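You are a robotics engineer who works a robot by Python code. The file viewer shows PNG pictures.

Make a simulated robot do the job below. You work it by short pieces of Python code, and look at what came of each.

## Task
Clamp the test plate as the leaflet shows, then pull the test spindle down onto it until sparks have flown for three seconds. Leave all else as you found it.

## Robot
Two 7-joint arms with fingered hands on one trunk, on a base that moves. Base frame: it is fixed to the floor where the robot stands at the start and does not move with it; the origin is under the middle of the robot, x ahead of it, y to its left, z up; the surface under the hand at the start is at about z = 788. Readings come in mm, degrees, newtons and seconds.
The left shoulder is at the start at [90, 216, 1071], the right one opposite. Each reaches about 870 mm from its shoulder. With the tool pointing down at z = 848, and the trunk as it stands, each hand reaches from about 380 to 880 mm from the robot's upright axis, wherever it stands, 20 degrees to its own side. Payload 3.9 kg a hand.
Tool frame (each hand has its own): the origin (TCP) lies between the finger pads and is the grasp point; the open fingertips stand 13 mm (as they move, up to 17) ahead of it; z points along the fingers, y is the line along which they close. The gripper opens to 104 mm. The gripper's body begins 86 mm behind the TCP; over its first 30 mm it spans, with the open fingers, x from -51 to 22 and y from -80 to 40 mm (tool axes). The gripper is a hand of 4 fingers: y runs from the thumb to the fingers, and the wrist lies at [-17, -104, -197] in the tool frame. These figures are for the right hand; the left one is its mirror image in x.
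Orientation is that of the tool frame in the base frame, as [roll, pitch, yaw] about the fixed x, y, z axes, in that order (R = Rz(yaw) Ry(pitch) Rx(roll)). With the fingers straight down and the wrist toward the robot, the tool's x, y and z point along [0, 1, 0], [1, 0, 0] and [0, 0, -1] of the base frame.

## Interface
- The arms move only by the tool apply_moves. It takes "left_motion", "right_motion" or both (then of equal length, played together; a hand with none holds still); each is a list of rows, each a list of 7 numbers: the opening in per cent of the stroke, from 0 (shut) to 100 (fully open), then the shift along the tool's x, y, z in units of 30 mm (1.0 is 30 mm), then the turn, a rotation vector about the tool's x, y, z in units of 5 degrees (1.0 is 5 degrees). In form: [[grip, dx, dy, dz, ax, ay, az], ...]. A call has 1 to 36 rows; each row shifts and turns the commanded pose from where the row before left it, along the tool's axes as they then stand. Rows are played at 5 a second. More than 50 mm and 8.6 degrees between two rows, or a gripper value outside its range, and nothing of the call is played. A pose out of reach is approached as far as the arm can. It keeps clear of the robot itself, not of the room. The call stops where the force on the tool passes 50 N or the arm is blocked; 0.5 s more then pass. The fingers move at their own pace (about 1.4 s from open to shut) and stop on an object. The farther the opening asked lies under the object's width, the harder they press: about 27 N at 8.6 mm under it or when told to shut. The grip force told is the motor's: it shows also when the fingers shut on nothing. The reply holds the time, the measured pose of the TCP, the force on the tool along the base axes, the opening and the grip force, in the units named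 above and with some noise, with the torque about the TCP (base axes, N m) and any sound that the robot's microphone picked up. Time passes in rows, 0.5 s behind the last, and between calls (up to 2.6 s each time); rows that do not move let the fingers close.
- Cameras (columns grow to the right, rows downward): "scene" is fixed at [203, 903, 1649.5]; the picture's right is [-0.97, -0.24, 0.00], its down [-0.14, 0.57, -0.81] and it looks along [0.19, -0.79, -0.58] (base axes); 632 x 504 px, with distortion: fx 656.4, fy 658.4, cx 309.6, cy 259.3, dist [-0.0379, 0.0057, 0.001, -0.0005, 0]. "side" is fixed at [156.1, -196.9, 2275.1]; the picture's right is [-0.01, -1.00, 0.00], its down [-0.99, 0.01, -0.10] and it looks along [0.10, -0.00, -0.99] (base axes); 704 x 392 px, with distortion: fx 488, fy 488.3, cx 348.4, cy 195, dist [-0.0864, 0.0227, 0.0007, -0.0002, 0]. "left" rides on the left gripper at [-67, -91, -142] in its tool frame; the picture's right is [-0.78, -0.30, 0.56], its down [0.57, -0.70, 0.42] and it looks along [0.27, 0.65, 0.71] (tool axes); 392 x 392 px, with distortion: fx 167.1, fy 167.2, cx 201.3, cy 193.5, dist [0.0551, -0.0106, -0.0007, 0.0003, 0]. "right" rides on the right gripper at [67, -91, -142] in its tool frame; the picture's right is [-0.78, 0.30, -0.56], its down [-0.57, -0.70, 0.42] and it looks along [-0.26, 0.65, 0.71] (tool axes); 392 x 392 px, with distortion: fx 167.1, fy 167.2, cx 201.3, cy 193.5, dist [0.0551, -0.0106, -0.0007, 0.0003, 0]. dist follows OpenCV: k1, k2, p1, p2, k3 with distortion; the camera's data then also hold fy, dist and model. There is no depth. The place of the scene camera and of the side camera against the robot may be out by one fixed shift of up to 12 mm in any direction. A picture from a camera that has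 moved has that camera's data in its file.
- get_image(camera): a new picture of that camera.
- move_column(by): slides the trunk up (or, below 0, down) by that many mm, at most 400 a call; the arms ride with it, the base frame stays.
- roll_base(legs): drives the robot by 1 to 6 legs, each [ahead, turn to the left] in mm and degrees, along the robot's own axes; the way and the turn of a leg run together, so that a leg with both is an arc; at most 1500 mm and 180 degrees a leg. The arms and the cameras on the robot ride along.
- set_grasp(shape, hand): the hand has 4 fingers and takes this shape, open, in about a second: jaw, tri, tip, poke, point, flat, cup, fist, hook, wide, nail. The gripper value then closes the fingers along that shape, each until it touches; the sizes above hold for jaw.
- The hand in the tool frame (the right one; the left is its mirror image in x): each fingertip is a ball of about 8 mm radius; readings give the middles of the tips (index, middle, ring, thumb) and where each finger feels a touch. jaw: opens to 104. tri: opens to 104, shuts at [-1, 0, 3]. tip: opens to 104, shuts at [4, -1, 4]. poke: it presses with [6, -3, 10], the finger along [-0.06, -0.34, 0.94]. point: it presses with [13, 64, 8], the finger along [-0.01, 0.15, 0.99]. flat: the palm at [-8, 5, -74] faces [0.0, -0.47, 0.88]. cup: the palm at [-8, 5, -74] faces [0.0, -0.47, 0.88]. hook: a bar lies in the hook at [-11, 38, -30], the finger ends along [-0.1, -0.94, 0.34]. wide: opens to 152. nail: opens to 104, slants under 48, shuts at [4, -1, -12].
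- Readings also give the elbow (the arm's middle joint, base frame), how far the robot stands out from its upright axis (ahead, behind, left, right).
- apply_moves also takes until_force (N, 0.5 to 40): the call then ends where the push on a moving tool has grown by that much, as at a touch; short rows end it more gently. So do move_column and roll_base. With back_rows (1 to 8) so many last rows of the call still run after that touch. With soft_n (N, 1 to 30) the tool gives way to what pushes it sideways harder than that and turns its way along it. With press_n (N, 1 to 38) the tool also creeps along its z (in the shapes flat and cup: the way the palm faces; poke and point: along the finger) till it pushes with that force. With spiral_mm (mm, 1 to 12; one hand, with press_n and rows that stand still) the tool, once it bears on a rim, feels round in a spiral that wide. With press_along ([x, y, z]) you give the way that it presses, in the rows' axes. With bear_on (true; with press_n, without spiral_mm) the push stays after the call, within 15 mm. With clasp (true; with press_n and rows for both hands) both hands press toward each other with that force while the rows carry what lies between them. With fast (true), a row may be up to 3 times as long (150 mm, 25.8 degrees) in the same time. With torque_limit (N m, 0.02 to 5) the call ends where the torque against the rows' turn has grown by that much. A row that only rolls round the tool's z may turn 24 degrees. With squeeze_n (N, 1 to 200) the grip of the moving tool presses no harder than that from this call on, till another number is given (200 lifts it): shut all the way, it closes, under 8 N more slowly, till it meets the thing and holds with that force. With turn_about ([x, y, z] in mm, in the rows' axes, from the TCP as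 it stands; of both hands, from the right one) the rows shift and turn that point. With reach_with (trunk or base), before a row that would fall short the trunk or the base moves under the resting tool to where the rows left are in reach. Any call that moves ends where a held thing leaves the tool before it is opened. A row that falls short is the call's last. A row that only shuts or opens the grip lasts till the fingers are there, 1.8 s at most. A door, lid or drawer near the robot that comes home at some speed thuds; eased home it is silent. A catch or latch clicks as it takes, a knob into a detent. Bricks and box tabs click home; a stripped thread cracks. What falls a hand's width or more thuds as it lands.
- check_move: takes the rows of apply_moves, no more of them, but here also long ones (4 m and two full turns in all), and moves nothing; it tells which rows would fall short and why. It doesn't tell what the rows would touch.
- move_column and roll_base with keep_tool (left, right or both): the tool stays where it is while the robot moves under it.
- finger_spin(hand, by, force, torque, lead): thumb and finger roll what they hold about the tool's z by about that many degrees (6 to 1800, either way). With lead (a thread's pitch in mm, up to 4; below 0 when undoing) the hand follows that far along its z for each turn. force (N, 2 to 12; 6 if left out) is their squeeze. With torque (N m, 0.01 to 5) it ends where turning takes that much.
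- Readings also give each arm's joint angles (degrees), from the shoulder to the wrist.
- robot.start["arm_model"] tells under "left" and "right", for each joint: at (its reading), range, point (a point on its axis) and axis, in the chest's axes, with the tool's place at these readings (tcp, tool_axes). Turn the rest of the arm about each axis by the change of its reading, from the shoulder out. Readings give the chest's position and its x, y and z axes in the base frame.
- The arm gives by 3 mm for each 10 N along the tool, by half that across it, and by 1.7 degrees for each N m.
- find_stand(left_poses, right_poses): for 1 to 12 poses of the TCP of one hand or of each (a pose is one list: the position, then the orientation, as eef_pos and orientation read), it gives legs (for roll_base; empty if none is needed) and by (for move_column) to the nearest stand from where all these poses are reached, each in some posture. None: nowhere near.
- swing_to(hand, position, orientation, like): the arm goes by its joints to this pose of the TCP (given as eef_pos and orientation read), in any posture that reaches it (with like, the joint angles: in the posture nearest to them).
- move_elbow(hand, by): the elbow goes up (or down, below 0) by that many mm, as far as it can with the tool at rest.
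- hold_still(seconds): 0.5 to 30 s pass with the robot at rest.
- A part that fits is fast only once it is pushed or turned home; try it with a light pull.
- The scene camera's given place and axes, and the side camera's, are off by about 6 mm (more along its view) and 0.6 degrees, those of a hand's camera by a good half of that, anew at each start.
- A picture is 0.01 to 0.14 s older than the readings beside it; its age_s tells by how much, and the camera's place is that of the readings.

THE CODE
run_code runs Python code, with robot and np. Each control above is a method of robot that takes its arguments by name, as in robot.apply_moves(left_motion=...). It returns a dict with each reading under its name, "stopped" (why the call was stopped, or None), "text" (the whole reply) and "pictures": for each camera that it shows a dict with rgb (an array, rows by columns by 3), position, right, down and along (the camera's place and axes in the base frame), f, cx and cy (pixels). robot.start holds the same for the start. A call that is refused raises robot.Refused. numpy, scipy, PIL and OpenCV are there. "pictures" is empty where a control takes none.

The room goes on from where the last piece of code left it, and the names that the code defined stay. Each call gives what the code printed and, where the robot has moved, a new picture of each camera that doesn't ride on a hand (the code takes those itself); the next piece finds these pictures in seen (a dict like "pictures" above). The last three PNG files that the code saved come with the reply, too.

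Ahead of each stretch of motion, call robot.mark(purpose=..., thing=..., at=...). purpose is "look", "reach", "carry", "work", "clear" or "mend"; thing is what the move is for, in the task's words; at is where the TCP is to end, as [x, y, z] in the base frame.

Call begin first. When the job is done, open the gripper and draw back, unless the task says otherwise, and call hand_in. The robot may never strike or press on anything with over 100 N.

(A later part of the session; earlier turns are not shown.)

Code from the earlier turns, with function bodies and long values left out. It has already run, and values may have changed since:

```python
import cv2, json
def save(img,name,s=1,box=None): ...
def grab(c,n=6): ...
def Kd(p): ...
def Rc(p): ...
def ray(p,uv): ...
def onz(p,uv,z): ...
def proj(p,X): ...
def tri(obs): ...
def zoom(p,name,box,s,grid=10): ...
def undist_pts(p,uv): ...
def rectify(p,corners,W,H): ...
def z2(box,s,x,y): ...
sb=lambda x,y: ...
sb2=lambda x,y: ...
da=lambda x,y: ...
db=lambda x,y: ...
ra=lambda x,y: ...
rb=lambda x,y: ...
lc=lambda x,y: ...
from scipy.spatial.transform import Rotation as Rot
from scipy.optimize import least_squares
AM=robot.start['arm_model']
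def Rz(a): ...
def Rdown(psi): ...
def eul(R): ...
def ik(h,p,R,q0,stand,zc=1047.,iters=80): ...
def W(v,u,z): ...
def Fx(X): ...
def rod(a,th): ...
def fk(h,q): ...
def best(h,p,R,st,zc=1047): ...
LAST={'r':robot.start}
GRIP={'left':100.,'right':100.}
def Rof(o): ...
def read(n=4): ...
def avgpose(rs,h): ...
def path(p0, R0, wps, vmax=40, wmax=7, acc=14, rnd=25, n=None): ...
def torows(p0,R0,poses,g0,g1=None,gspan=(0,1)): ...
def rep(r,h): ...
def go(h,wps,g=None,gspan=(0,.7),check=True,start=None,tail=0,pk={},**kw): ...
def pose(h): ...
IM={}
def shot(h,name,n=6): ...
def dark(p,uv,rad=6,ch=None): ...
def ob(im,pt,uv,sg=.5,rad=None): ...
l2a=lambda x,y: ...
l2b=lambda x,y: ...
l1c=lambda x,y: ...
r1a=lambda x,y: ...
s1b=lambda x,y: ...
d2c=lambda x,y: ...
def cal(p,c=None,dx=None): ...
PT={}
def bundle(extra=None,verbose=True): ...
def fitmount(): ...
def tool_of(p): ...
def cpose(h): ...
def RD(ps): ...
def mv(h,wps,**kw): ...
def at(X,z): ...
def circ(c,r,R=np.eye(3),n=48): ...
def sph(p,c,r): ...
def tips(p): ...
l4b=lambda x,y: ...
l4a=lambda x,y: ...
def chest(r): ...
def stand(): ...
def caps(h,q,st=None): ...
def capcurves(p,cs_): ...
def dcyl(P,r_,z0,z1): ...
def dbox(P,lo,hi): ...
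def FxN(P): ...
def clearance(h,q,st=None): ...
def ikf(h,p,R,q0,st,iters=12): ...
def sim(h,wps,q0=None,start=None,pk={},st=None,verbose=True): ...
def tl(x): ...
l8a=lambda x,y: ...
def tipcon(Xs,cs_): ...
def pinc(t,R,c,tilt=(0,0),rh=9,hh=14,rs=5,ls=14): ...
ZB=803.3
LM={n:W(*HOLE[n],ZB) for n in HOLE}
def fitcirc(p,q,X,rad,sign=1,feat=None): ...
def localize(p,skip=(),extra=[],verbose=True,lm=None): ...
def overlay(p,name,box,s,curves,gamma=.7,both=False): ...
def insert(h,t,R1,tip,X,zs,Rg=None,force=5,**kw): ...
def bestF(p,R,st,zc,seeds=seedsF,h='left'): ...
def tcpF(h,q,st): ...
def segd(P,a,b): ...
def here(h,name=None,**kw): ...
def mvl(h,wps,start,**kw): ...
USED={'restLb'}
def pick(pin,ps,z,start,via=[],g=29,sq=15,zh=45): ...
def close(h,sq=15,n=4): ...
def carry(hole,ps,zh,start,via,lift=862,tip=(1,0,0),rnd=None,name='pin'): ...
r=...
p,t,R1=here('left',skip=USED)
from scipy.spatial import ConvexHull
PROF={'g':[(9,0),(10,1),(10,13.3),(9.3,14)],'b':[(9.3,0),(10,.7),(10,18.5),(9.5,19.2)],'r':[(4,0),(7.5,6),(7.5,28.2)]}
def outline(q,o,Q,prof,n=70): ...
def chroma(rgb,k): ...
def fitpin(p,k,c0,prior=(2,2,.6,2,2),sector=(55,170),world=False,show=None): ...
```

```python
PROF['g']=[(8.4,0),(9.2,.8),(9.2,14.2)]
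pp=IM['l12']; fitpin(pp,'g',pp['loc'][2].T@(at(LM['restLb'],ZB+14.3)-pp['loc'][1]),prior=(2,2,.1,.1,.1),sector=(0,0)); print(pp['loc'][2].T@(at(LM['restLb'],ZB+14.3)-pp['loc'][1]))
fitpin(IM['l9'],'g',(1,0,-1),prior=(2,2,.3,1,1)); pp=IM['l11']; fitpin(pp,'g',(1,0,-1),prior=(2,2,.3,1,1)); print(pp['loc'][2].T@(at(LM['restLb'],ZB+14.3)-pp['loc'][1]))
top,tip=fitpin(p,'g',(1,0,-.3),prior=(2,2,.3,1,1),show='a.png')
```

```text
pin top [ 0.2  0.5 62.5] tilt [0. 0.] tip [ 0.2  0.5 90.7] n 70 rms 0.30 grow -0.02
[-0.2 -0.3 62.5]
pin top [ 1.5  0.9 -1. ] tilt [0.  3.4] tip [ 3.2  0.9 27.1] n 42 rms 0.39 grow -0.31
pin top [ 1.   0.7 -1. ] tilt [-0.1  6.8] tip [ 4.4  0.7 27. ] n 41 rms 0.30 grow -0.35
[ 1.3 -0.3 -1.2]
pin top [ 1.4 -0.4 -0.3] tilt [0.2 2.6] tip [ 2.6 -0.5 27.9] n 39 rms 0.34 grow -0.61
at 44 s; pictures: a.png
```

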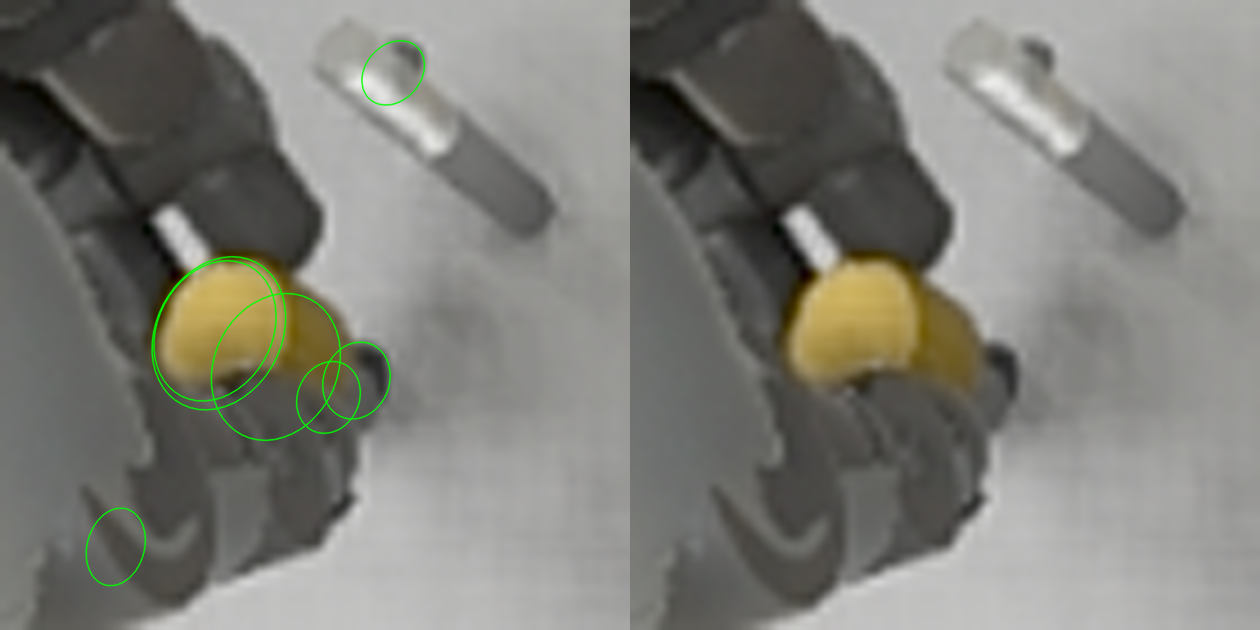

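```python
def tipcentre(r,h='left'):
    f=np.array(r[h+'_fingertips'])[[0,1,3]][:,:2]; A=2*(f[1:]-f[0]); b=(f[1:]**2).sum(1)-(f[0]**2).sum(); c=np.linalg.solve(A,b); return c+[0,.4],np.linalg.norm(f[0]-c)
print(tipcentre(LAST['r']))
robot.mark(purpose='work',thing='brass rest pin into the right front rest hole',at=list(at(LM['restRf'],817)))
r=insert('left',t,R1,np.array([.8,-1.2,27]),LM['restRf'],[836,833,830,826,822,819,816,813],Rg=RD(32),force=8)
USED.add('restRf'); p,t,R1=here('left',skip=USED); print(R1.T@(at(LM['restRf'],ZB+14.3)-t)); fitpin(p,'g',(1,0,-.5),prior=(2,2,.3,.1,.1),show='a.png')
```

```text
(array([ 0.5, -0.8]), np.float64(15.79681386351047))
t 46.1 left F [-18.9 -81.1 819.2] base [333.6, -360.5, 819.2] [-179.9, -0.1, 108.6] force [-1.6, -1.3, 2.7] w 11.6 ff 15.3 stop stopped in row 8 (left hand): the force on the tool changed by as much as was asked; the commanded pose now lies on the row's line, as far along as the tool got
   q [59.7, 1.0, -83.9, 67.5, 29.1, -95.1, 124.0] elbowF [-198.7  208.9 1088.8]
   extra {'left_touch': [[-4.9, 7.8, 3.7], [8.6, 5.9, 2.8], None, [0.0, -10.6, 3.4]], "left joints allow a turn about the tool's z of": [110.0, -20.0], 'stopped in row 8 (left hand)': "the force on the tool changed by as much as was asked; the commanded pose now lies on the row's line, as far along as the tool got"}
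  cam-TCP [-20.7 -81.6 818.6] [[-8.0, 11.5, 3.7], [11.0, 10.6, 3.5], [30.1, -5.4, -64.3], [-0.3, -17.0, 1.2]] [-0.02, 0.02, -0.01]
loc ['heelR', 'pinLf'] dF [-0.1 -0.1 -0.6] rot [-0.02  0.   -0.07] rms px 0.02 TCP F [-20.8 -81.7 818. ]
[ 1.  -1.8  0.4]
pin top [ 1.5 -0.6 -0.5] tilt [0. 0.] tip [ 1.5 -0.6 27.7] n 43 rms 0.33 grow -0.71
at 46 s; pictures: scene, side, a.png
```

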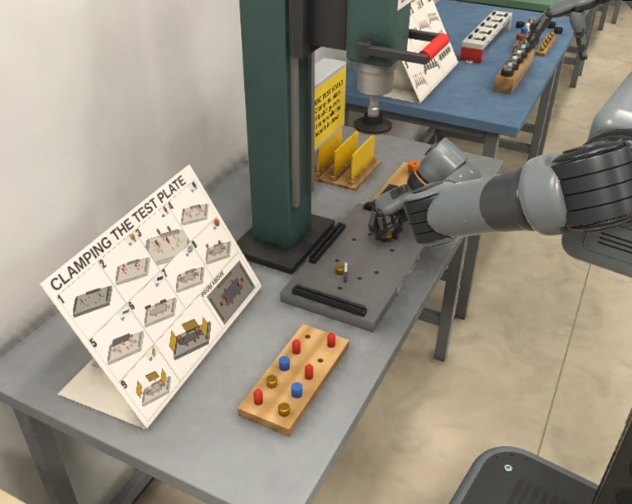

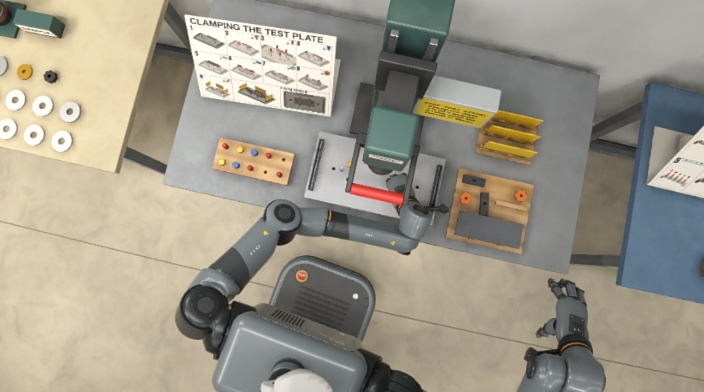

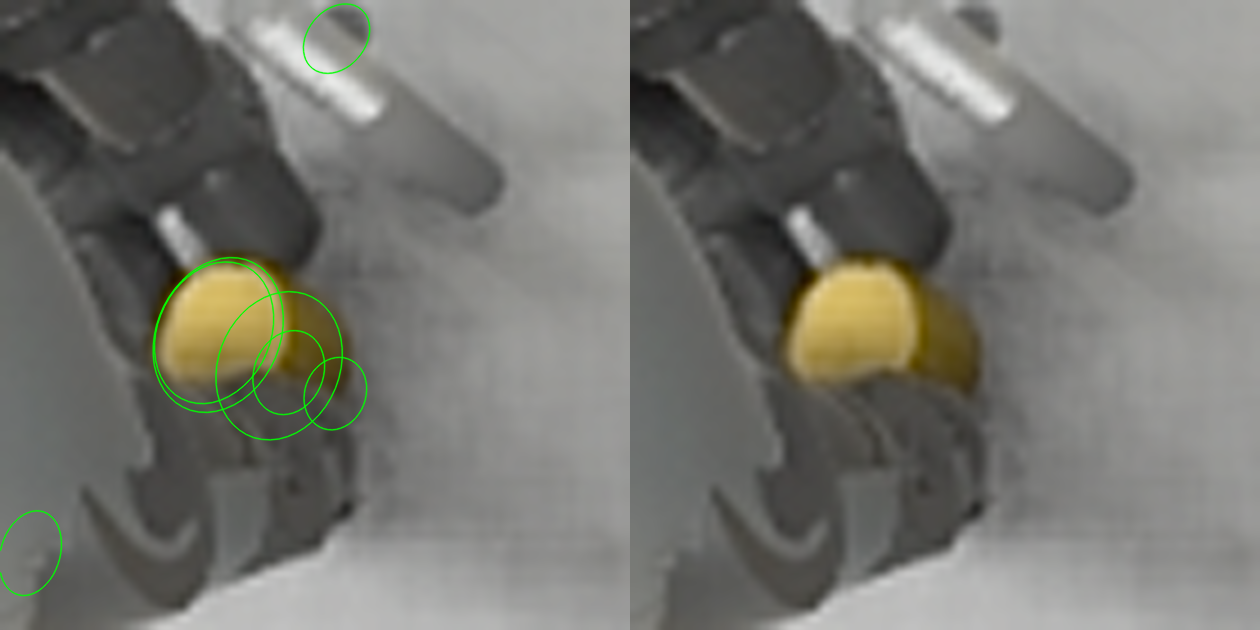

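```python
def release_and(h,start,wps,g_open=27,g_end=29,pk=None,relieve=1.,mark2=None):
    t,R=start; t1=t+[0,0,relieve]
    rows=torows(t,R,[(t1,R)],g_open)+[[g_open,0,0,0,0,0,0]]*2
    pk=pk or dict(acc=9,rnd=[18]+[45]*(len(wps)-3)+[22])
    sim(h,wps,start=(t1,R),pk=pk)
    rows+=torows(t1,R,path(t1,R,wps,**pk),g_open,g_end,(.3,.6)); assert len(rows)<=36,len(rows)
    r=robot.apply_moves(**{h+'_motion':rows}); GRIP[h]=g_end; rep(r,h); return r
def nextpin(start,pin,ps,z,via,up=884,g_open=27,g_end=30):
    t,R1=start; R=RD(ps); tg=at(PT[pin],z)-R@[1,-.5,0]
    robot.mark(purpose='reach',thing='next pin ('+pin+') in the rack',at=list(tg))
    r=release_and('left',start,[(at(t,up),R1)]+via+[(at(tg,866),R),(tg,R)],g_open,g_end)
    p,t,R1=here('left',skip=USED); print('pin in tool',R1.T@(PT[pin]-t))
    overlay(p,'a.png',(160,170,260,290),6,[sph(p['loc'][0],t+R1@np.array(f),7.3) for f in r['left_fingertips']]+[circ(PT[pin],9 if pin[0]!='r' else 4)],.7,True)
    return p,t,R1
LM['rk_f4']=at(PT['g_f4'],798.7)
p,t,R1=nextpin((t,R1),'g_b2',0,813.4,[(W(-40,0,884),RD(28)),(W(-35,200,884),RD(12))])
Sx=grab('scene',6); Sx['h']='scene'; zoom(Sx,'b.png',(310,200,430,300),8)
```

```text
min clearance (52, 'disc') at [-38.2   9.8 884. ] end (339, 'handle') ikerr 0.0 [ 30.8  91.  -80.6 110.7   6.5 -27.7  98.6]
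t 51.1 left F [ -3.8 427.1 814.9] base [467.0, 130.1, 814.9] [180.0, -0.1, 76.6] force [-0.2, -0.1, -0.8] w 32.3 ff 0.0 stop None
   q [31.7, 91.2, -81.9, 110.3, 5.7, -27.5, 99.6] elbowF [-332.3  582.5 1237.3]
   extra {"left joints allow a turn about the tool's z of": [360.0, -130.0]}
loc ['rk_b5', 'rk_f4'] dF [-0.9 -1.9  0.2] rot [-0.02  0.01 -0.01] rms px 0.01 TCP F [ -4.1 425.7 813.7]
pin in tool [-0.4 -1.2  0.8]
at 51 s; pictures: scene, side, a.png, b.png
```

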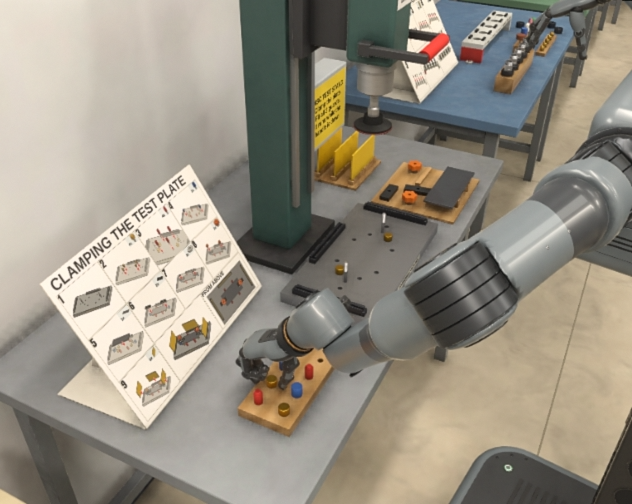

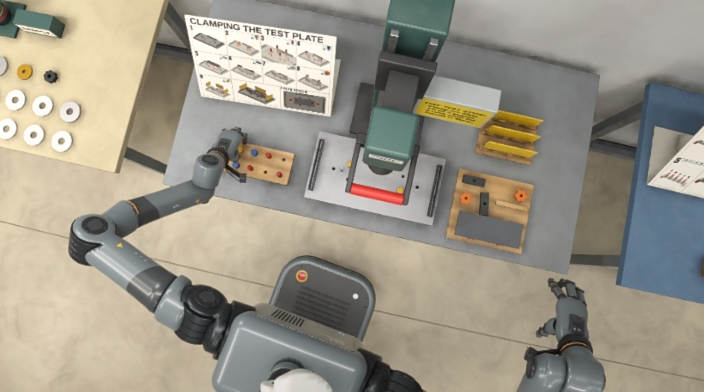

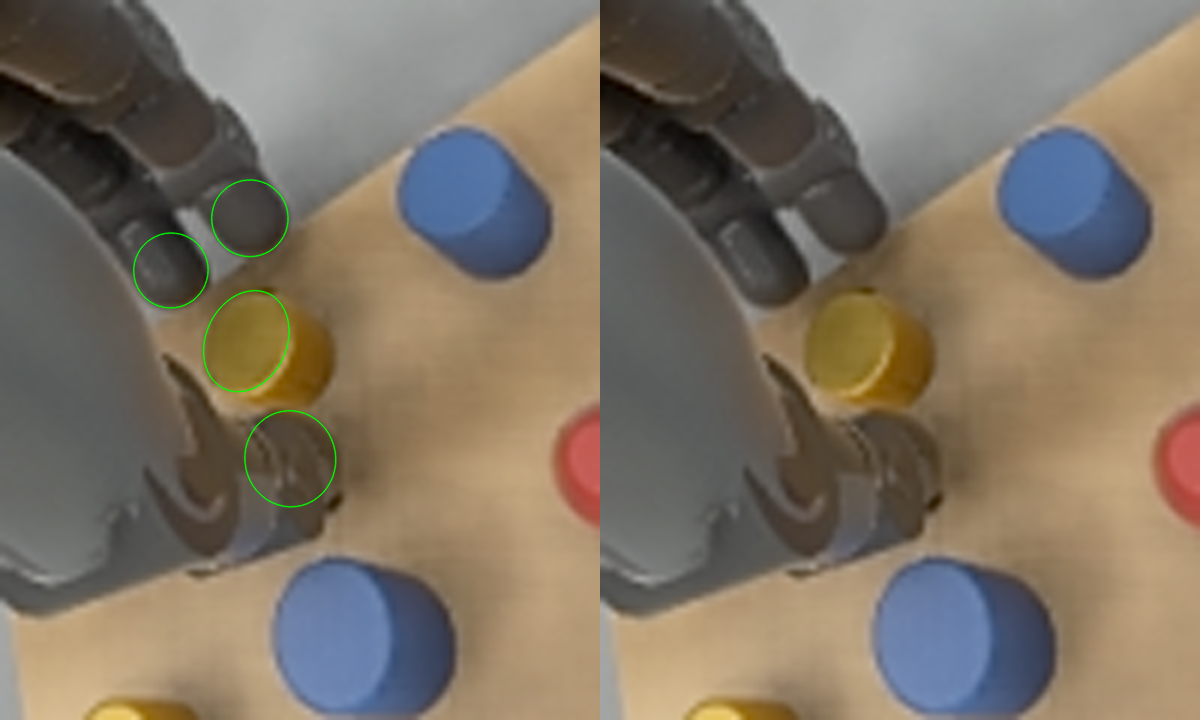

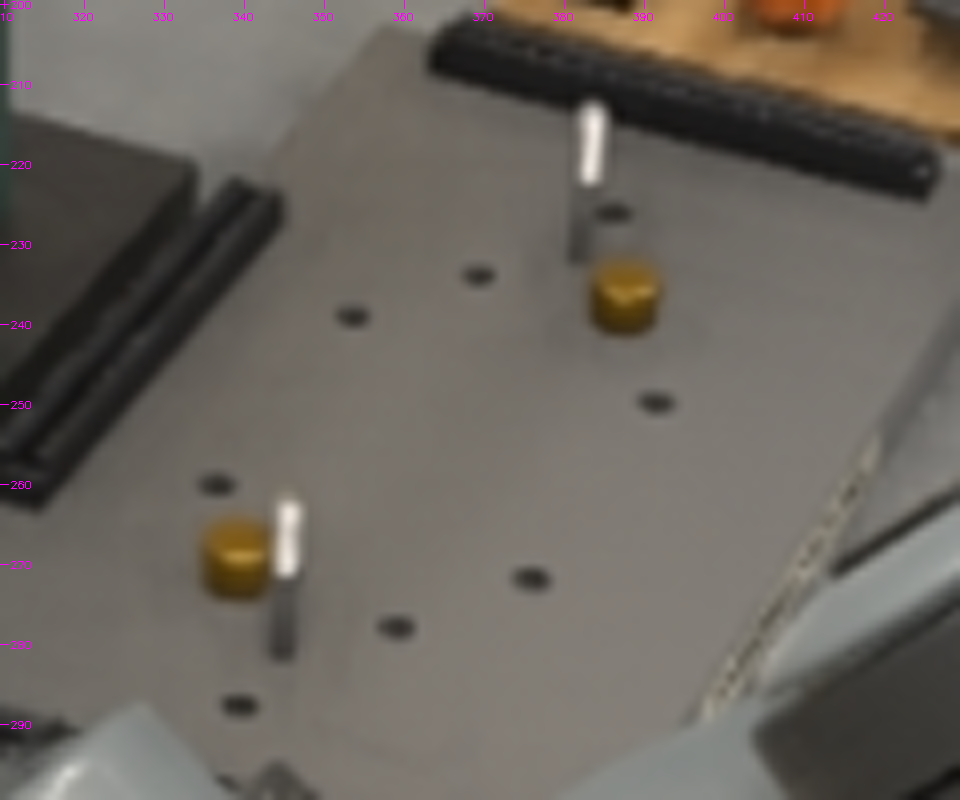

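```python
def grasp(pin,z,start,c=(1,-.7),sq=15):
    t,R1=start; tg=at(PT[pin],z)-R1@[c[0],c[1],0]
    robot.mark(purpose='reach',thing='pin '+pin,at=list(tg))
    rows=torows(t,R1,[(tg,R1)],22)+[[0,0,0,0,0,0,0]]*3
    r=robot.apply_moves(left_motion=rows,squeeze_n=sq); GRIP['left']=0; rep(r,'left'); print(r['left_fingertips'],tipcentre(r))
    assert r['left_finger_force']>3 and r['left_gripper_width']>6
    return tg,R1
def look_pin(k,ztop):
    p,t,R1=here('left',skip=USED); top,tip=fitpin(p,k,(1,0,ztop),prior=(2,2,.3,.1,.1),show='a.png'); c,rad=tipcentre(LAST['r'])
    est=.6*(top[:2]+[-.1,-1.1])+.4*(c+[.2,-.3]); print('tips',c,rad,'est',est); return p,t,R1,est
via=[(W(-40,260,886),RD(0)),(W(-45,70,884),RD(0)),(W(5,-15,848),RD(-10)),(W(23,-81,848),RD(-15))]
sim('left',[(at(t,862),R1)]+via+[(at(LM['restRb'],837),RD(-15))],start=(t,R1))
```

```text
min clearance (27, 'disc') at [ 17.  -59.2 848. ] end (37, 'disc') ikerr 0.0 [ 61.6  18.3 -86.1  81.1  25.5 -64.4  86.7]
at 51 s; pictures: none, as the robot has not moved
```

```python
s0=grasp('g_b2',813.1,(t,R1))
r=carry('restRb',-15,837,s0,via,name='brass rest pin',rnd=[20,45,35,25,8])
LM['rk_b2']=at(PT['g_b2'],798.7)
p,t,R1,est=look_pin('g',-.5)
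```

```text
t 53.1 left F [ -4.9 424.9 813.9] base [465.4, 128.2, 813.9] [180.0, -0.1, 76.6] force [-1.7, -0.3, -0.3] w 13.9 ff 15.1 stop None
   q [31.6, 91.0, -81.8, 110.6, 5.6, -27.8, 99.7] elbowF [-332.3  582.5 1237.3]
   extra {'left_mean force': [-0.69, -0.06, -0.08], 'left_touch': [[-4.2, 8.1, 3.6], [7.7, 7.2, 3.5], None, [0.9, -9.0, 2.1]], 'right_mean force': [0.12, 0.1, -0.19], "left joints allow a turn about the tool's z of": [360.0, -130.0]}
[[-7.6, 12.2, 3.3], [11.1, 12.5, 3.5], [30.4, -7.2, -59.1], [0.1, -14.9, 2.2]] (array([1.9, 0.7]), np.float64(15.279463829181465))
min clearance (27, 'disc') at [ 14.1 -48.2 848. ] end (38, 'disc') ikerr 0.0 [ 61.5  18.1 -86.   81.   25.4 -64.5  86.6]
t 57.2 left F [ 21.8 -82.1 836.7] base [373.0, -371.0, 836.7] [180.0, 0.0, 61.1] force [0.1, -0.4, 1.5] w 12.1 ff 15.5 stop None
   q [63.7, 19.2, -88.4, 82.4, 27.1, -63.8, 88.4] elbowF [-161.7  289.7 1123.3]
   extra {'left_touch': [[-4.9, 7.6, 2.8], [7.7, 8.3, 3.2], None, [0.6, -8.3, 3.0]], "left joints allow a turn about the tool's z of": [50.0, -70.0]}
[[-7.6, 12.7, 3.6], [11.0, 13.3, 3.1], [29.8, -3.8, -65.5], [0.2, -14.5, 3.5]] (39, 'disc')
loc ['heelR', 'pinLb', 'restLf', 'pinRf'] dF [-1.2  0.5 -0.5] rot [-0.01 -0.   -0.01] rms px 0.05 TCP F [ 19.9 -82.7 835.7]
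pin top [ 1.8  0.7 -0.5] tilt [-0.  0.] tip [ 1.8  0.7 27.7] n 43 rms 0.40 grow -0.05
tips [2.1 1.2] 15.378910313141818 est [2.  0.1]
at 57 s; pictures: scene, side, a.png
```

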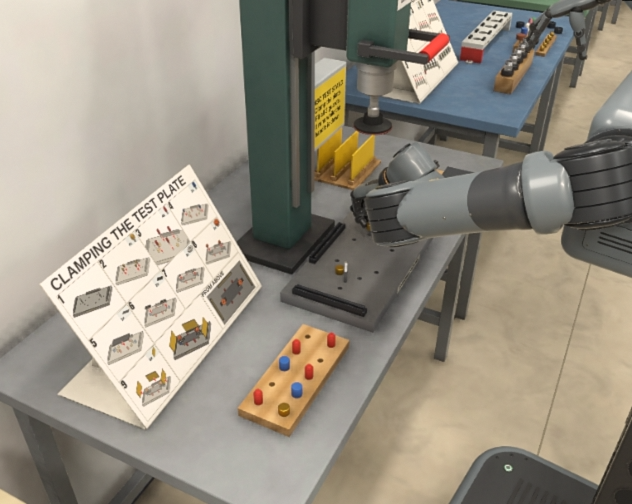

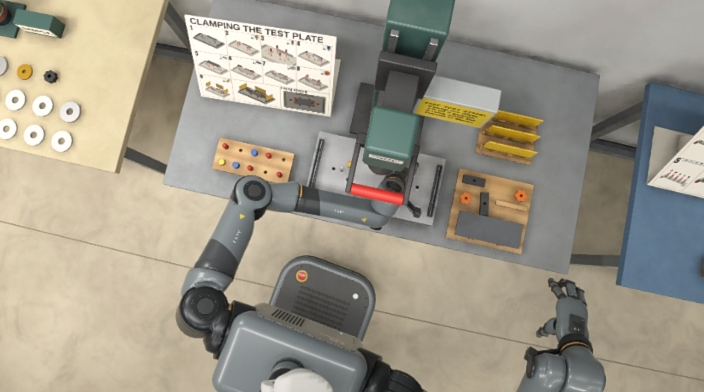

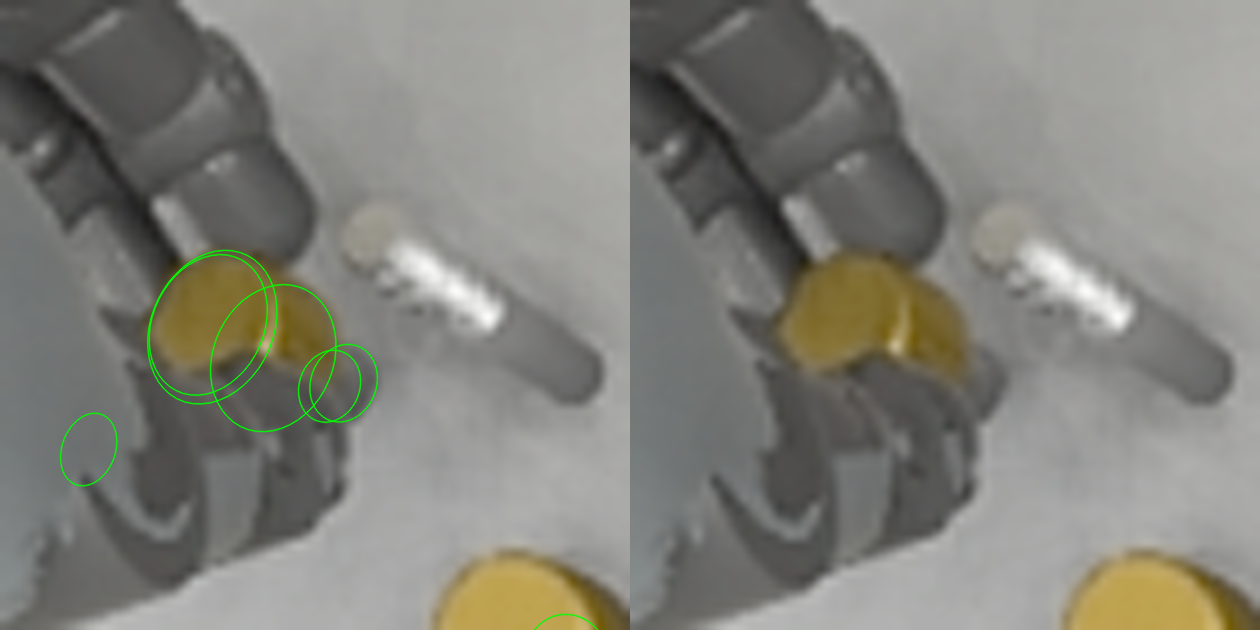

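```python
def seat(hole,ps,start,est,zs,force=8,hh=14.3,name='pin'):
    t,R1=start
    robot.mark(purpose='work',thing=name+' into hole '+hole,at=list(at(LM[hole],zs[-1]+4)))
    r=insert('left',t,R1,np.array([est[0],est[1],27]),LM[hole],zs,Rg=RD(ps),force=force)
    USED.add(hole); p,t,R1=here('left',skip=USED); print('seated top in tool',R1.T@(at(LM[hole],ZB+hh)-t))
    overlay(p,'a.png',(175,190,245,260),9,[circ(at(LM[hole],ZB+h_),9.2 if hh<25 else (7.5 if h_==0 else 4)) for h_ in (0,hh)],.6,True)
    return p,t,R1
p,t,R1=seat('restRb',-15,(t,R1),(1.9,0),[834,831,828,824,820,817,814],name='brass rest pin')
def sim(h,wps,q0=None,start=None,pk={},st=None,verbose=True):
    st=st or stand(); q=np.array(q0 if q0 is not None else LAST['r'][h+'_joint angles'],float)
    p0,R0=start if start is not None else cpose(h); worst=(999,'');we=0;m6=999;dq=0;mg=999; rg=np.array(AM[h]['range'])
    for p,R in path(p0,R0,wps,**pk):
        q1,e=ikf(h,p,R,q,st); dq=max(dq,np.abs(q1-q).max()); q=q1; c=clearance(h,q,st); we=max(we,e); m6=min(m6,abs(q[5])); mg=min(mg,np.minimum(q-rg[:,0],rg[:,1]-q).min())
        if c<worst: worst=c; wp=Fx(p)
    if verbose: print('clear',worst,'at',wp,'end',c,'ikerr %.1f min|q6| %.0f maxdq %.0f margin %.0f'%(we,m6,dq,mg),q)
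    return q
for ps in (40,-40):
    q=sim('left',[(at(t,848),R1),(W(5,-15,850),RD(-10)),(W(-45,70,884),RD(0)),(W(-50,260,884),RD(ps*.5)),(at(PT['g_f1'],866),RD(ps)),(at(PT['g_f1'],813),RD(ps))],start=(t,R1))
    sim('left',[(at(PT['g_f1'],862),RD(ps)),(W(-50,300,886),RD(min(ps,0))),(W(-23,82,888),RD(-88)),(W(-23,82,837),RD(-88))],q0=q,start=(at(PT['g_f1'],813),RD(ps)))
```

```text
t 59.0 left F [ 24.2 -84.5 818.6] base [374.7, -373.9, 818.6] [179.8, -0.1, 61.6] force [-1.3, 1.7, 6.7] w 12.2 ff 15.0 stop None
   q [62.3, 17.1, -89.1, 78.4, 25.5, -61.9, 89.0] elbowF [-169.   282.2 1111.6]
   extra {'left_touch': [[-5.2, 8.0, 2.9], [7.3, 8.0, 4.0], None, [0.9, -9.3, 2.7]], "left joints allow a turn about the tool's z of": [50.0, -60.0]}
  cam-TCP [ 21.9 -84.4 818.4] [[-8.2, 11.8, 3.2], [10.9, 12.1, 3.0], [29.8, -3.8, -65.5], [0.2, -14.5, 3.5]] [0.03, -0.01, 0.01]
loc ['heelR', 'pinLb', 'pinRf'] dF [ 0.2  0.3 -0.9] rot [-0.01  0.02  0.01] rms px 0.03 TCP F [ 22.1 -84.2 817.5]
seated top in tool [ 2.5  0.1 -0.1]
clear (28, 'disc') at [ 11.7 -42.1 849.2] end (340, 'handle') ikerr 0.0 min|q6| 56 maxdq 9 margin 10 [ 28.   93.3 -80.9 120.3  14.2 -56.5 126.5]
clear (99, 'disc') at [-23.   82.1 866.9] end (107, 'disc') ikerr 0.0 min|q6| 23 maxdq 16 margin 9 [ 73.7  54.4 -98.5 104.   98.1 -24.5 -27.6]
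clear (28, 'disc') at [ 11.7 -42.1 849.2] end (330, 'handle') ikerr 0.0 min|q6| 3 maxdq 36 margin 8 [  62.5   98.7 -121.2  107.3   42.2   10.8   33. ]
clear (104, 'disc') at [-23.   82.1 866.7] end (116, 'disc') ikerr 0.0 min|q6| 0 maxdq 13 margin 7 [  94.8   45.1 -136.2   98.1   31.2   13.2   51.5]
at 59 s; pictures: scene, side, a.png
```

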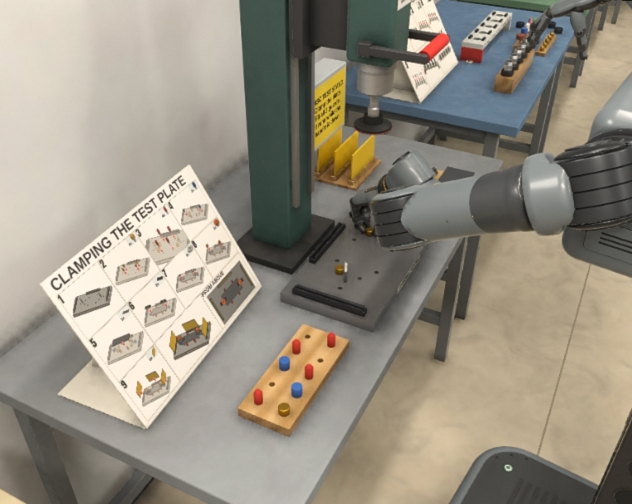

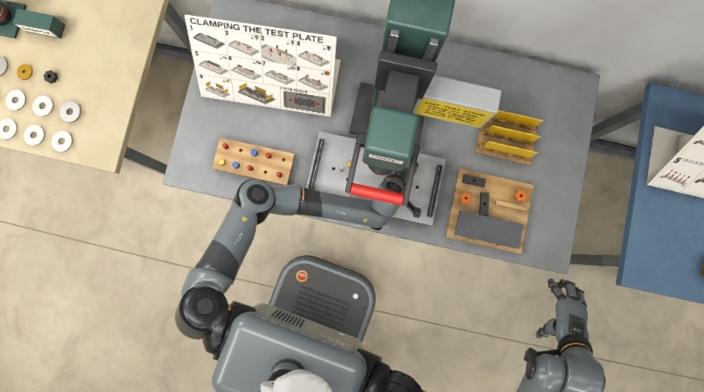

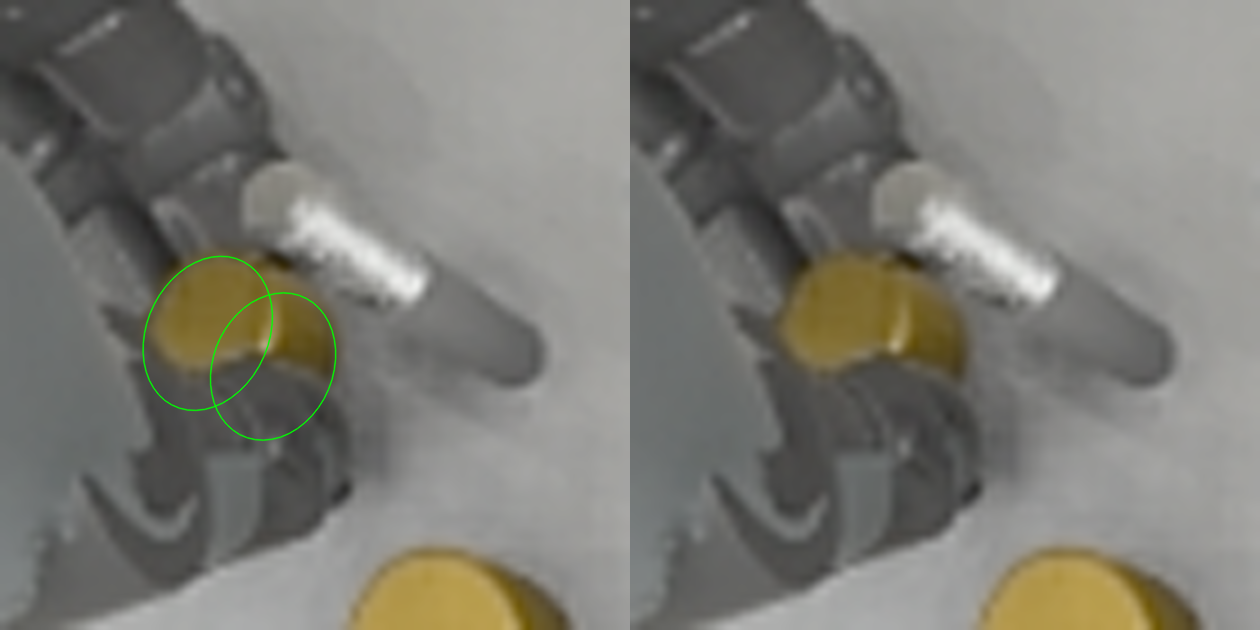

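```python
def nextpin(start,pin,ps,z,via,up=884,g_open=27,g_end=30,relieve=2.,rnd=None):
    t,R1=start; R=RD(ps); tg=at(PT[pin],z)-R@[1,-.5,0]
    robot.mark(purpose='reach',thing='next pin ('+pin+') in the rack',at=list(tg))
    wps=[(at(t,up),R1)]+via+[(at(tg,866),R),(tg,R)]
    r=release_and('left',start,wps,g_open,g_end,relieve=relieve,pk=dict(acc=9,rnd=rnd or [min(18,(up-t[2])/3)]+[40]*len(via)+[22]))
    p,t,R1=here('left',skip=USED); print('pin in tool',R1.T@(PT[pin]-t))
    overlay(p,'a.png',(160,170,260,290),6,[sph(p['loc'][0],t+R1@np.array(f),7.3) for f in r['left_fingertips']]+[circ(PT[pin],9 if pin[0]!='r' else 4)],.7,True)
    return p,t,R1
p,t,R1=nextpin((t,R1),'g_f1',40,813.2,[(W(5,-15,852),RD(-10)),(W(-50,60,886),RD(0)),(W(-50,260,884),RD(22))],up=850)
```

```text
clear (26, 'disc') at [ 18.4 -69.2 850.4] end (340, 'handle') ikerr 0.0 min|q6| 57 maxdq 9 margin 10 [ 27.5  93.1 -80.2 120.2  14.4 -56.6 126.2]
t 64.1 left F [-55.  471.9 813.6] base [427.6, 185.6, 813.6] [-179.6, -0.4, 116.6] force [0.0, -0.5, 0.5] w 30.9 ff 0.0 stop None
   q [29.8, 93.2, -82.9, 120.1, 14.9, -56.3, 126.4] elbowF [-344.   588.3 1245. ]
   extra {"left joints allow a turn about the tool's z of": [50.0, -90.0]}
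loc ['rk_b2'] dF [-0.1 -0.3 -0.1] rot [ 0.    0.   -0.01] rms px 0.00 TCP F [-54.4 471.  812.8]
pin in tool [ 1.1 -0.6 -0. ]
at 64 s; pictures: scene, side, a.png
```

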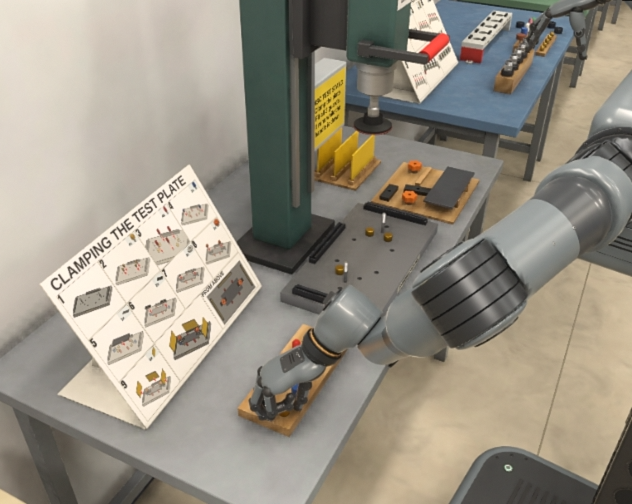

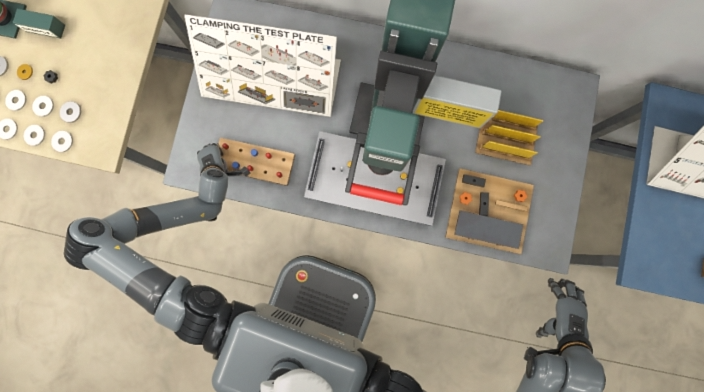

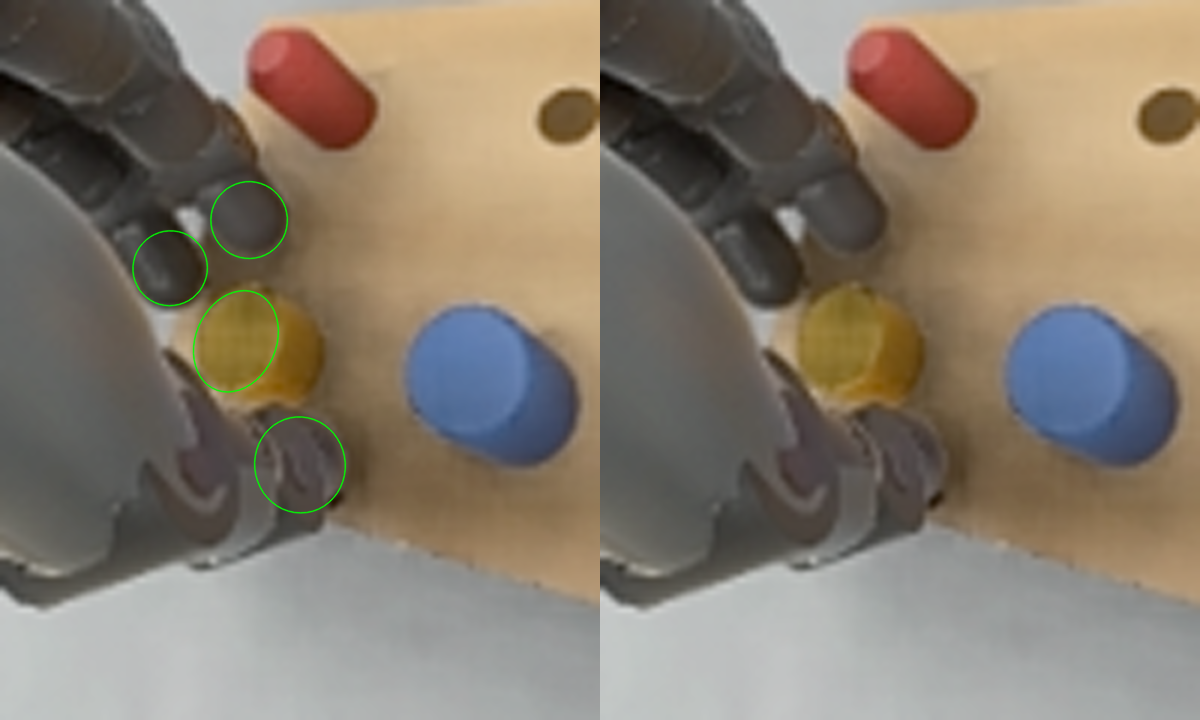

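```python
s0=grasp('g_f1',812.9,(t,R1))
via=[(W(-50,260,886),RD(0)),(W(-23,82,888),RD(-88))]
r=carry('restLf',-88,837,s0,via,name='brass rest pin',rnd=[20,60,12])
LM['rk_f1']=at(PT['g_f1'],798.7)
p,t,R1,est=look_pin('g',-.8)
```

```text
t 66.2 left F [-55.9 470.2 813.6] base [426.4, 184.2, 813.6] [-179.6, -0.4, 116.5] force [-2.0, -0.9, 0.9] w 17.6 ff 14.6 stop None
   q [29.8, 93.3, -82.8, 120.3, 14.9, -56.4, 126.5] elbowF [-341.5  586.1 1246.3]
   extra {'left_mean force': [-2.45, -1.12, 0.93], 'left_touch': [[-6.5, 11.7, 3.8], [7.7, 9.1, 1.7], None, [-0.1, -6.4, 1.9]], 'right_mean force': [0.19, 0.23, -0.05], "left joints allow a turn about the tool's z of": [50.0, -90.0]}
[[-7.9, 15.3, 3.2], [11.0, 14.7, 2.1], [29.5, -6.8, -63.7], [-0.2, -13.2, 2.1]] (array([1.2, 2.9]), np.float64(15.713637493402032))
clear (97, 'disc') at [-23.2  82.1 879.9] end (106, 'disc') ikerr 0.0 min|q6| 21 maxdq 18 margin 10 [  75.8   53.9 -101.3  104.    99.7  -22.6  -28. ]
t 71.7 left F [-23.4  84.3 837.2] base [367.9, -198.6, 837.2] [-179.9, -0.2, -11.7] force [0.3, -0.3, -0.5] w 16.0 ff 15.6 stop None
   q [78.2, 54.4, -103.5, 105.0, 101.2, -21.4, -28.1] elbowF [-161.2  431.4 1242.7]
   extra {'left_touch': [[-6.0, 10.8, 3.4], [7.9, 11.1, 1.6], None, [0.7, -7.0, 2.1]], "left joints allow a turn about the tool's z of": [160.0, 0.0]}
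[[-7.6, 16.0, 3.1], [11.6, 13.9, 3.0], [29.6, -3.8, -64.1], [-0.2, -13.2, 2.1]] (108, 'disc')
loc ['heelL', 'heelR', 'pinLf', 'pinRf'] dF [-0.4  0.9 -0.3] rot [-0.03 -0.04  0.14] rms px 0.08 TCP F [-24.8  83.6 836.6]
pin top [ 0.6  2.1 -0.8] tilt [-0.  0.] tip [ 0.6  2.1 27.4] n 40 rms 0.29 grow -0.23
tips [0.6 3. ] 15.774132066163238 est [0.6 1.7]
at 72 s; pictures: scene, side, a.png
```

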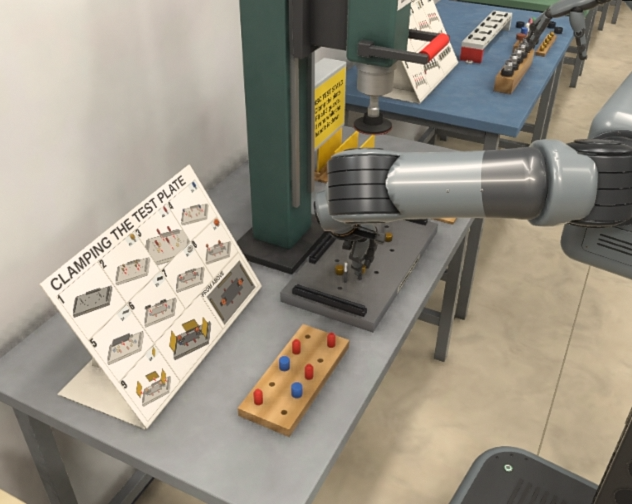

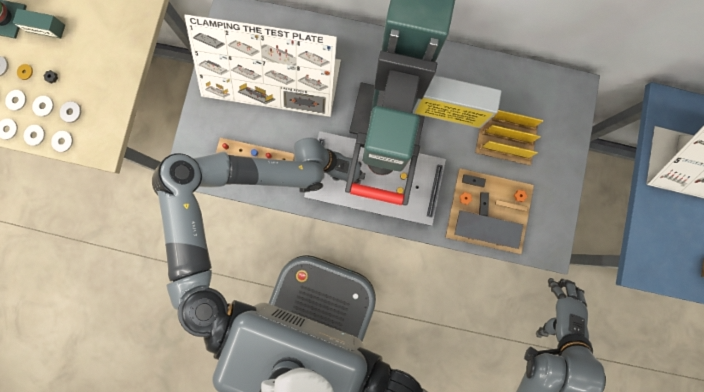

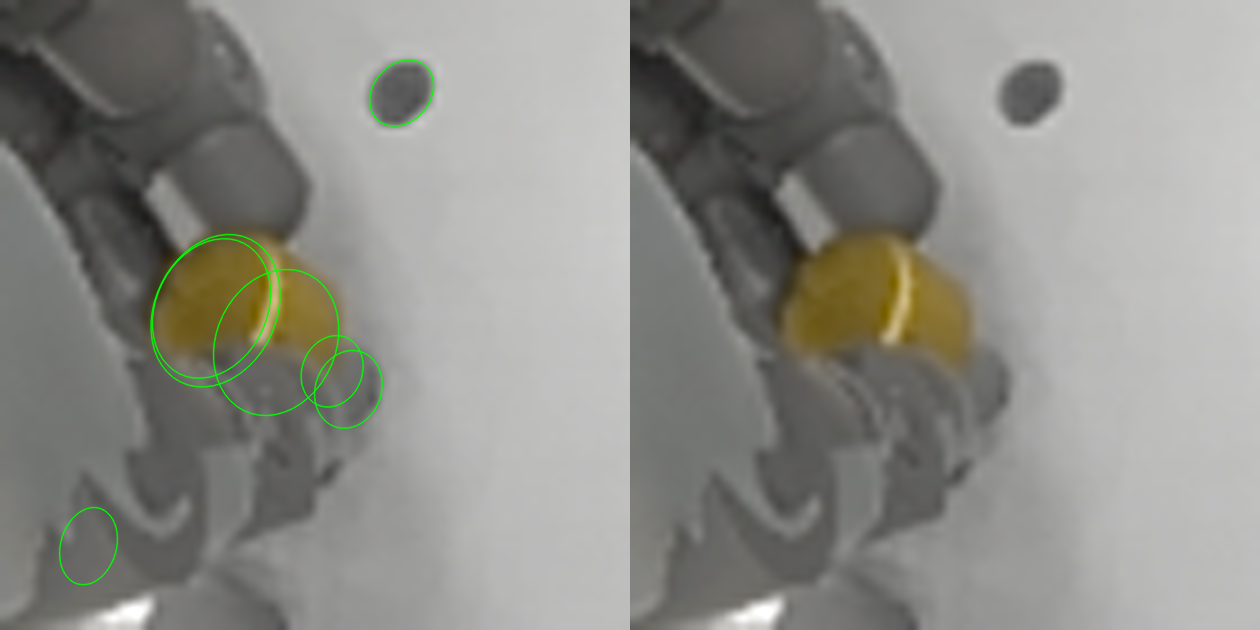

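```python
p,t,R1=seat('restLf',-88,(t,R1),(.6,1.5),[835,832,829,825,821,817,813.5],name='brass rest pin')
```

```text
t 73.8 left F [-22.7  83.3 818.4] base [368.3, -199.8, 818.4] [180.0, -0.2, -11.7] force [-0.9, 1.5, 1.1] w 15.7 ff 15.3 stop stopped in row 7 (left hand): the force on the tool changed by as much as was asked; the commanded pose now lies on the row's line, as far along as the tool got
   q [75.8, 52.5, -103.0, 102.3, 100.9, -20.9, -29.6] elbowF [-158.8  425.  1228.9]
   extra {'left_touch': [[-5.4, 11.2, 3.1], [6.3, 9.0, 2.2], None, [-1.3, -7.0, 3.4]], "left joints allow a turn about the tool's z of": [160.0, 0.0], 'stopped in row 7 (left hand)': "the force on the tool changed by as much as was asked; the commanded pose now lies on the row's line, as far along as the tool got"}
  cam-TCP [-23.2  83.2 819.5] [[-7.9, 14.1, 3.0], [11.0, 13.7, 1.9], [29.6, -3.8, -64.1], [-0.2, -13.2, 2.1]] [0.02, -0.01, -0.03]
loc ['heelL', 'heelR', 'pinLf', 'pinRf'] dF [-0.3  0.4 -1.1] rot [ 0.03 -0.01  0.07] rms px 0.05 TCP F [-23.5  83.6 818.3]
seated top in tool [0.6 1.8 0.7]
at 74 s; pictures: scene, side, a.png
```

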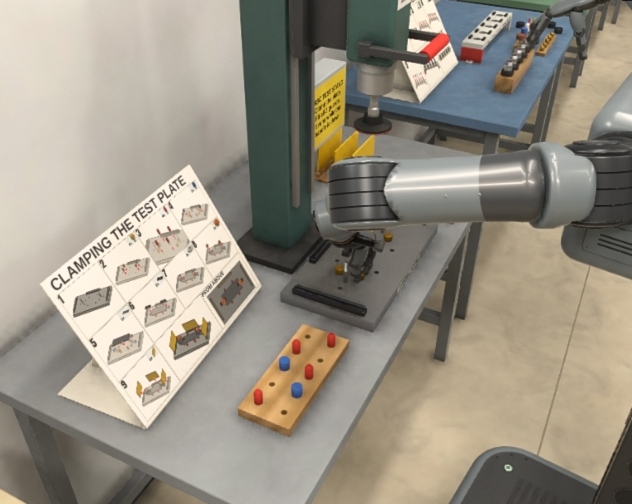

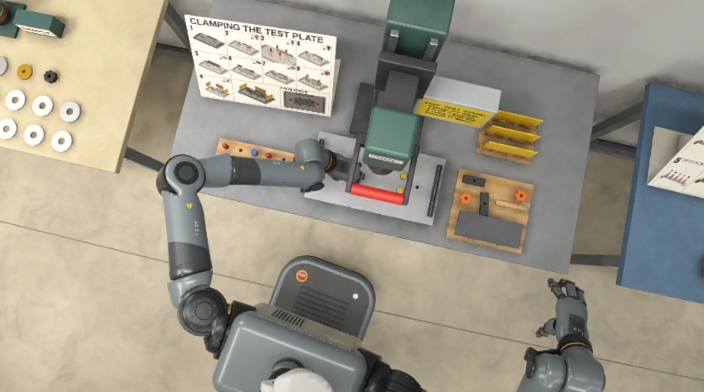

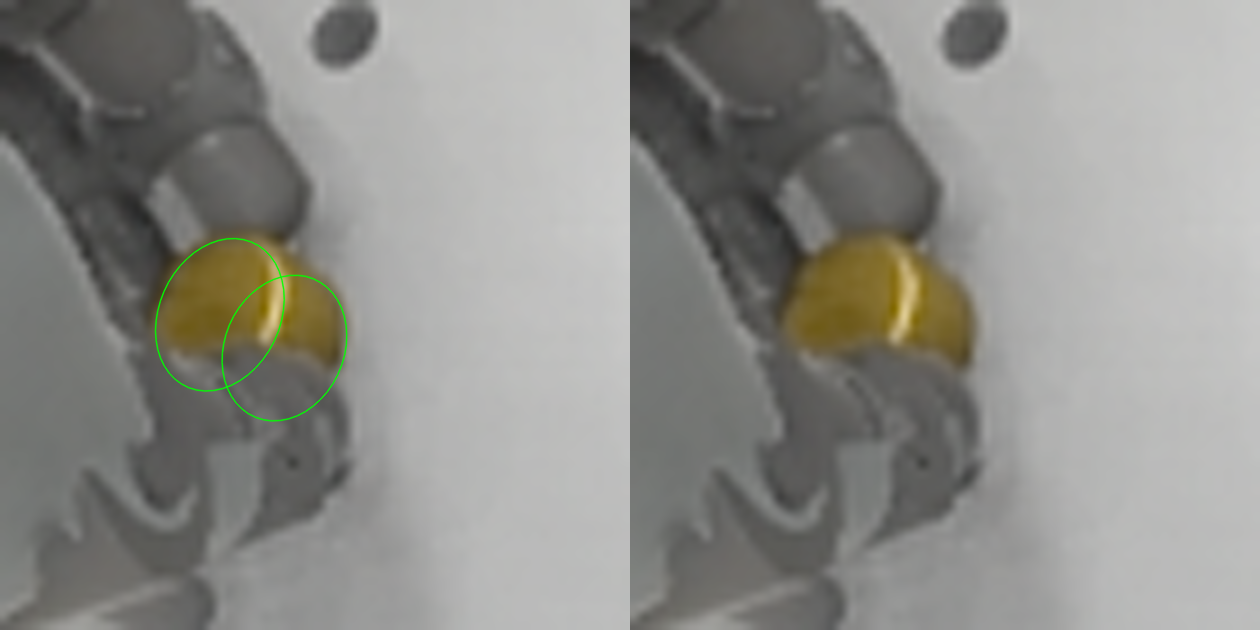

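```python
p,t,R1=nextpin((t,R1),'r_f5',5,817,[(W(-45,180,886),RD(-35))],up=884,relieve=1,g_end=28,rnd=[14,50,22])
Sx=grab('scene',6); Sx['h']='scene'; zoom(Sx,'b.png',(310,200,430,300),8)
```

```text
clear (102, 'disc') at [-23.5  83.6 862.6] end (248, 'disc') ikerr 0.0 min|q6| 17 maxdq 20 margin 10 [ 37.6  79.8 -87.5 126.1   4.4 -57.3 107.2]
t 78.7 left F [-53.  285.  818.9] base [385.9, 3.4, 818.9] [-179.7, -0.1, 81.5] force [-0.4, 0.0, 0.5] w 29.2 ff 0.0 stop None
   q [38.3, 79.3, -87.6, 125.8, 5.5, -57.6, 106.6] elbowF [-291.1  557.9 1193.7]
   extra {"left joints allow a turn about the tool's z of": [360.0, -90.0]}
loc ['heelL', 'pinLb', 'rk_f1'] dF [-0.6 -0.8  0.1] rot [-0.06  0.02  0.07] rms px 0.03 TCP F [-54.3 283.7 817.7]
pin in tool [ 4.7 -1.  -9.3]
at 79 s; pictures: scene, side, a.png, b.png
```

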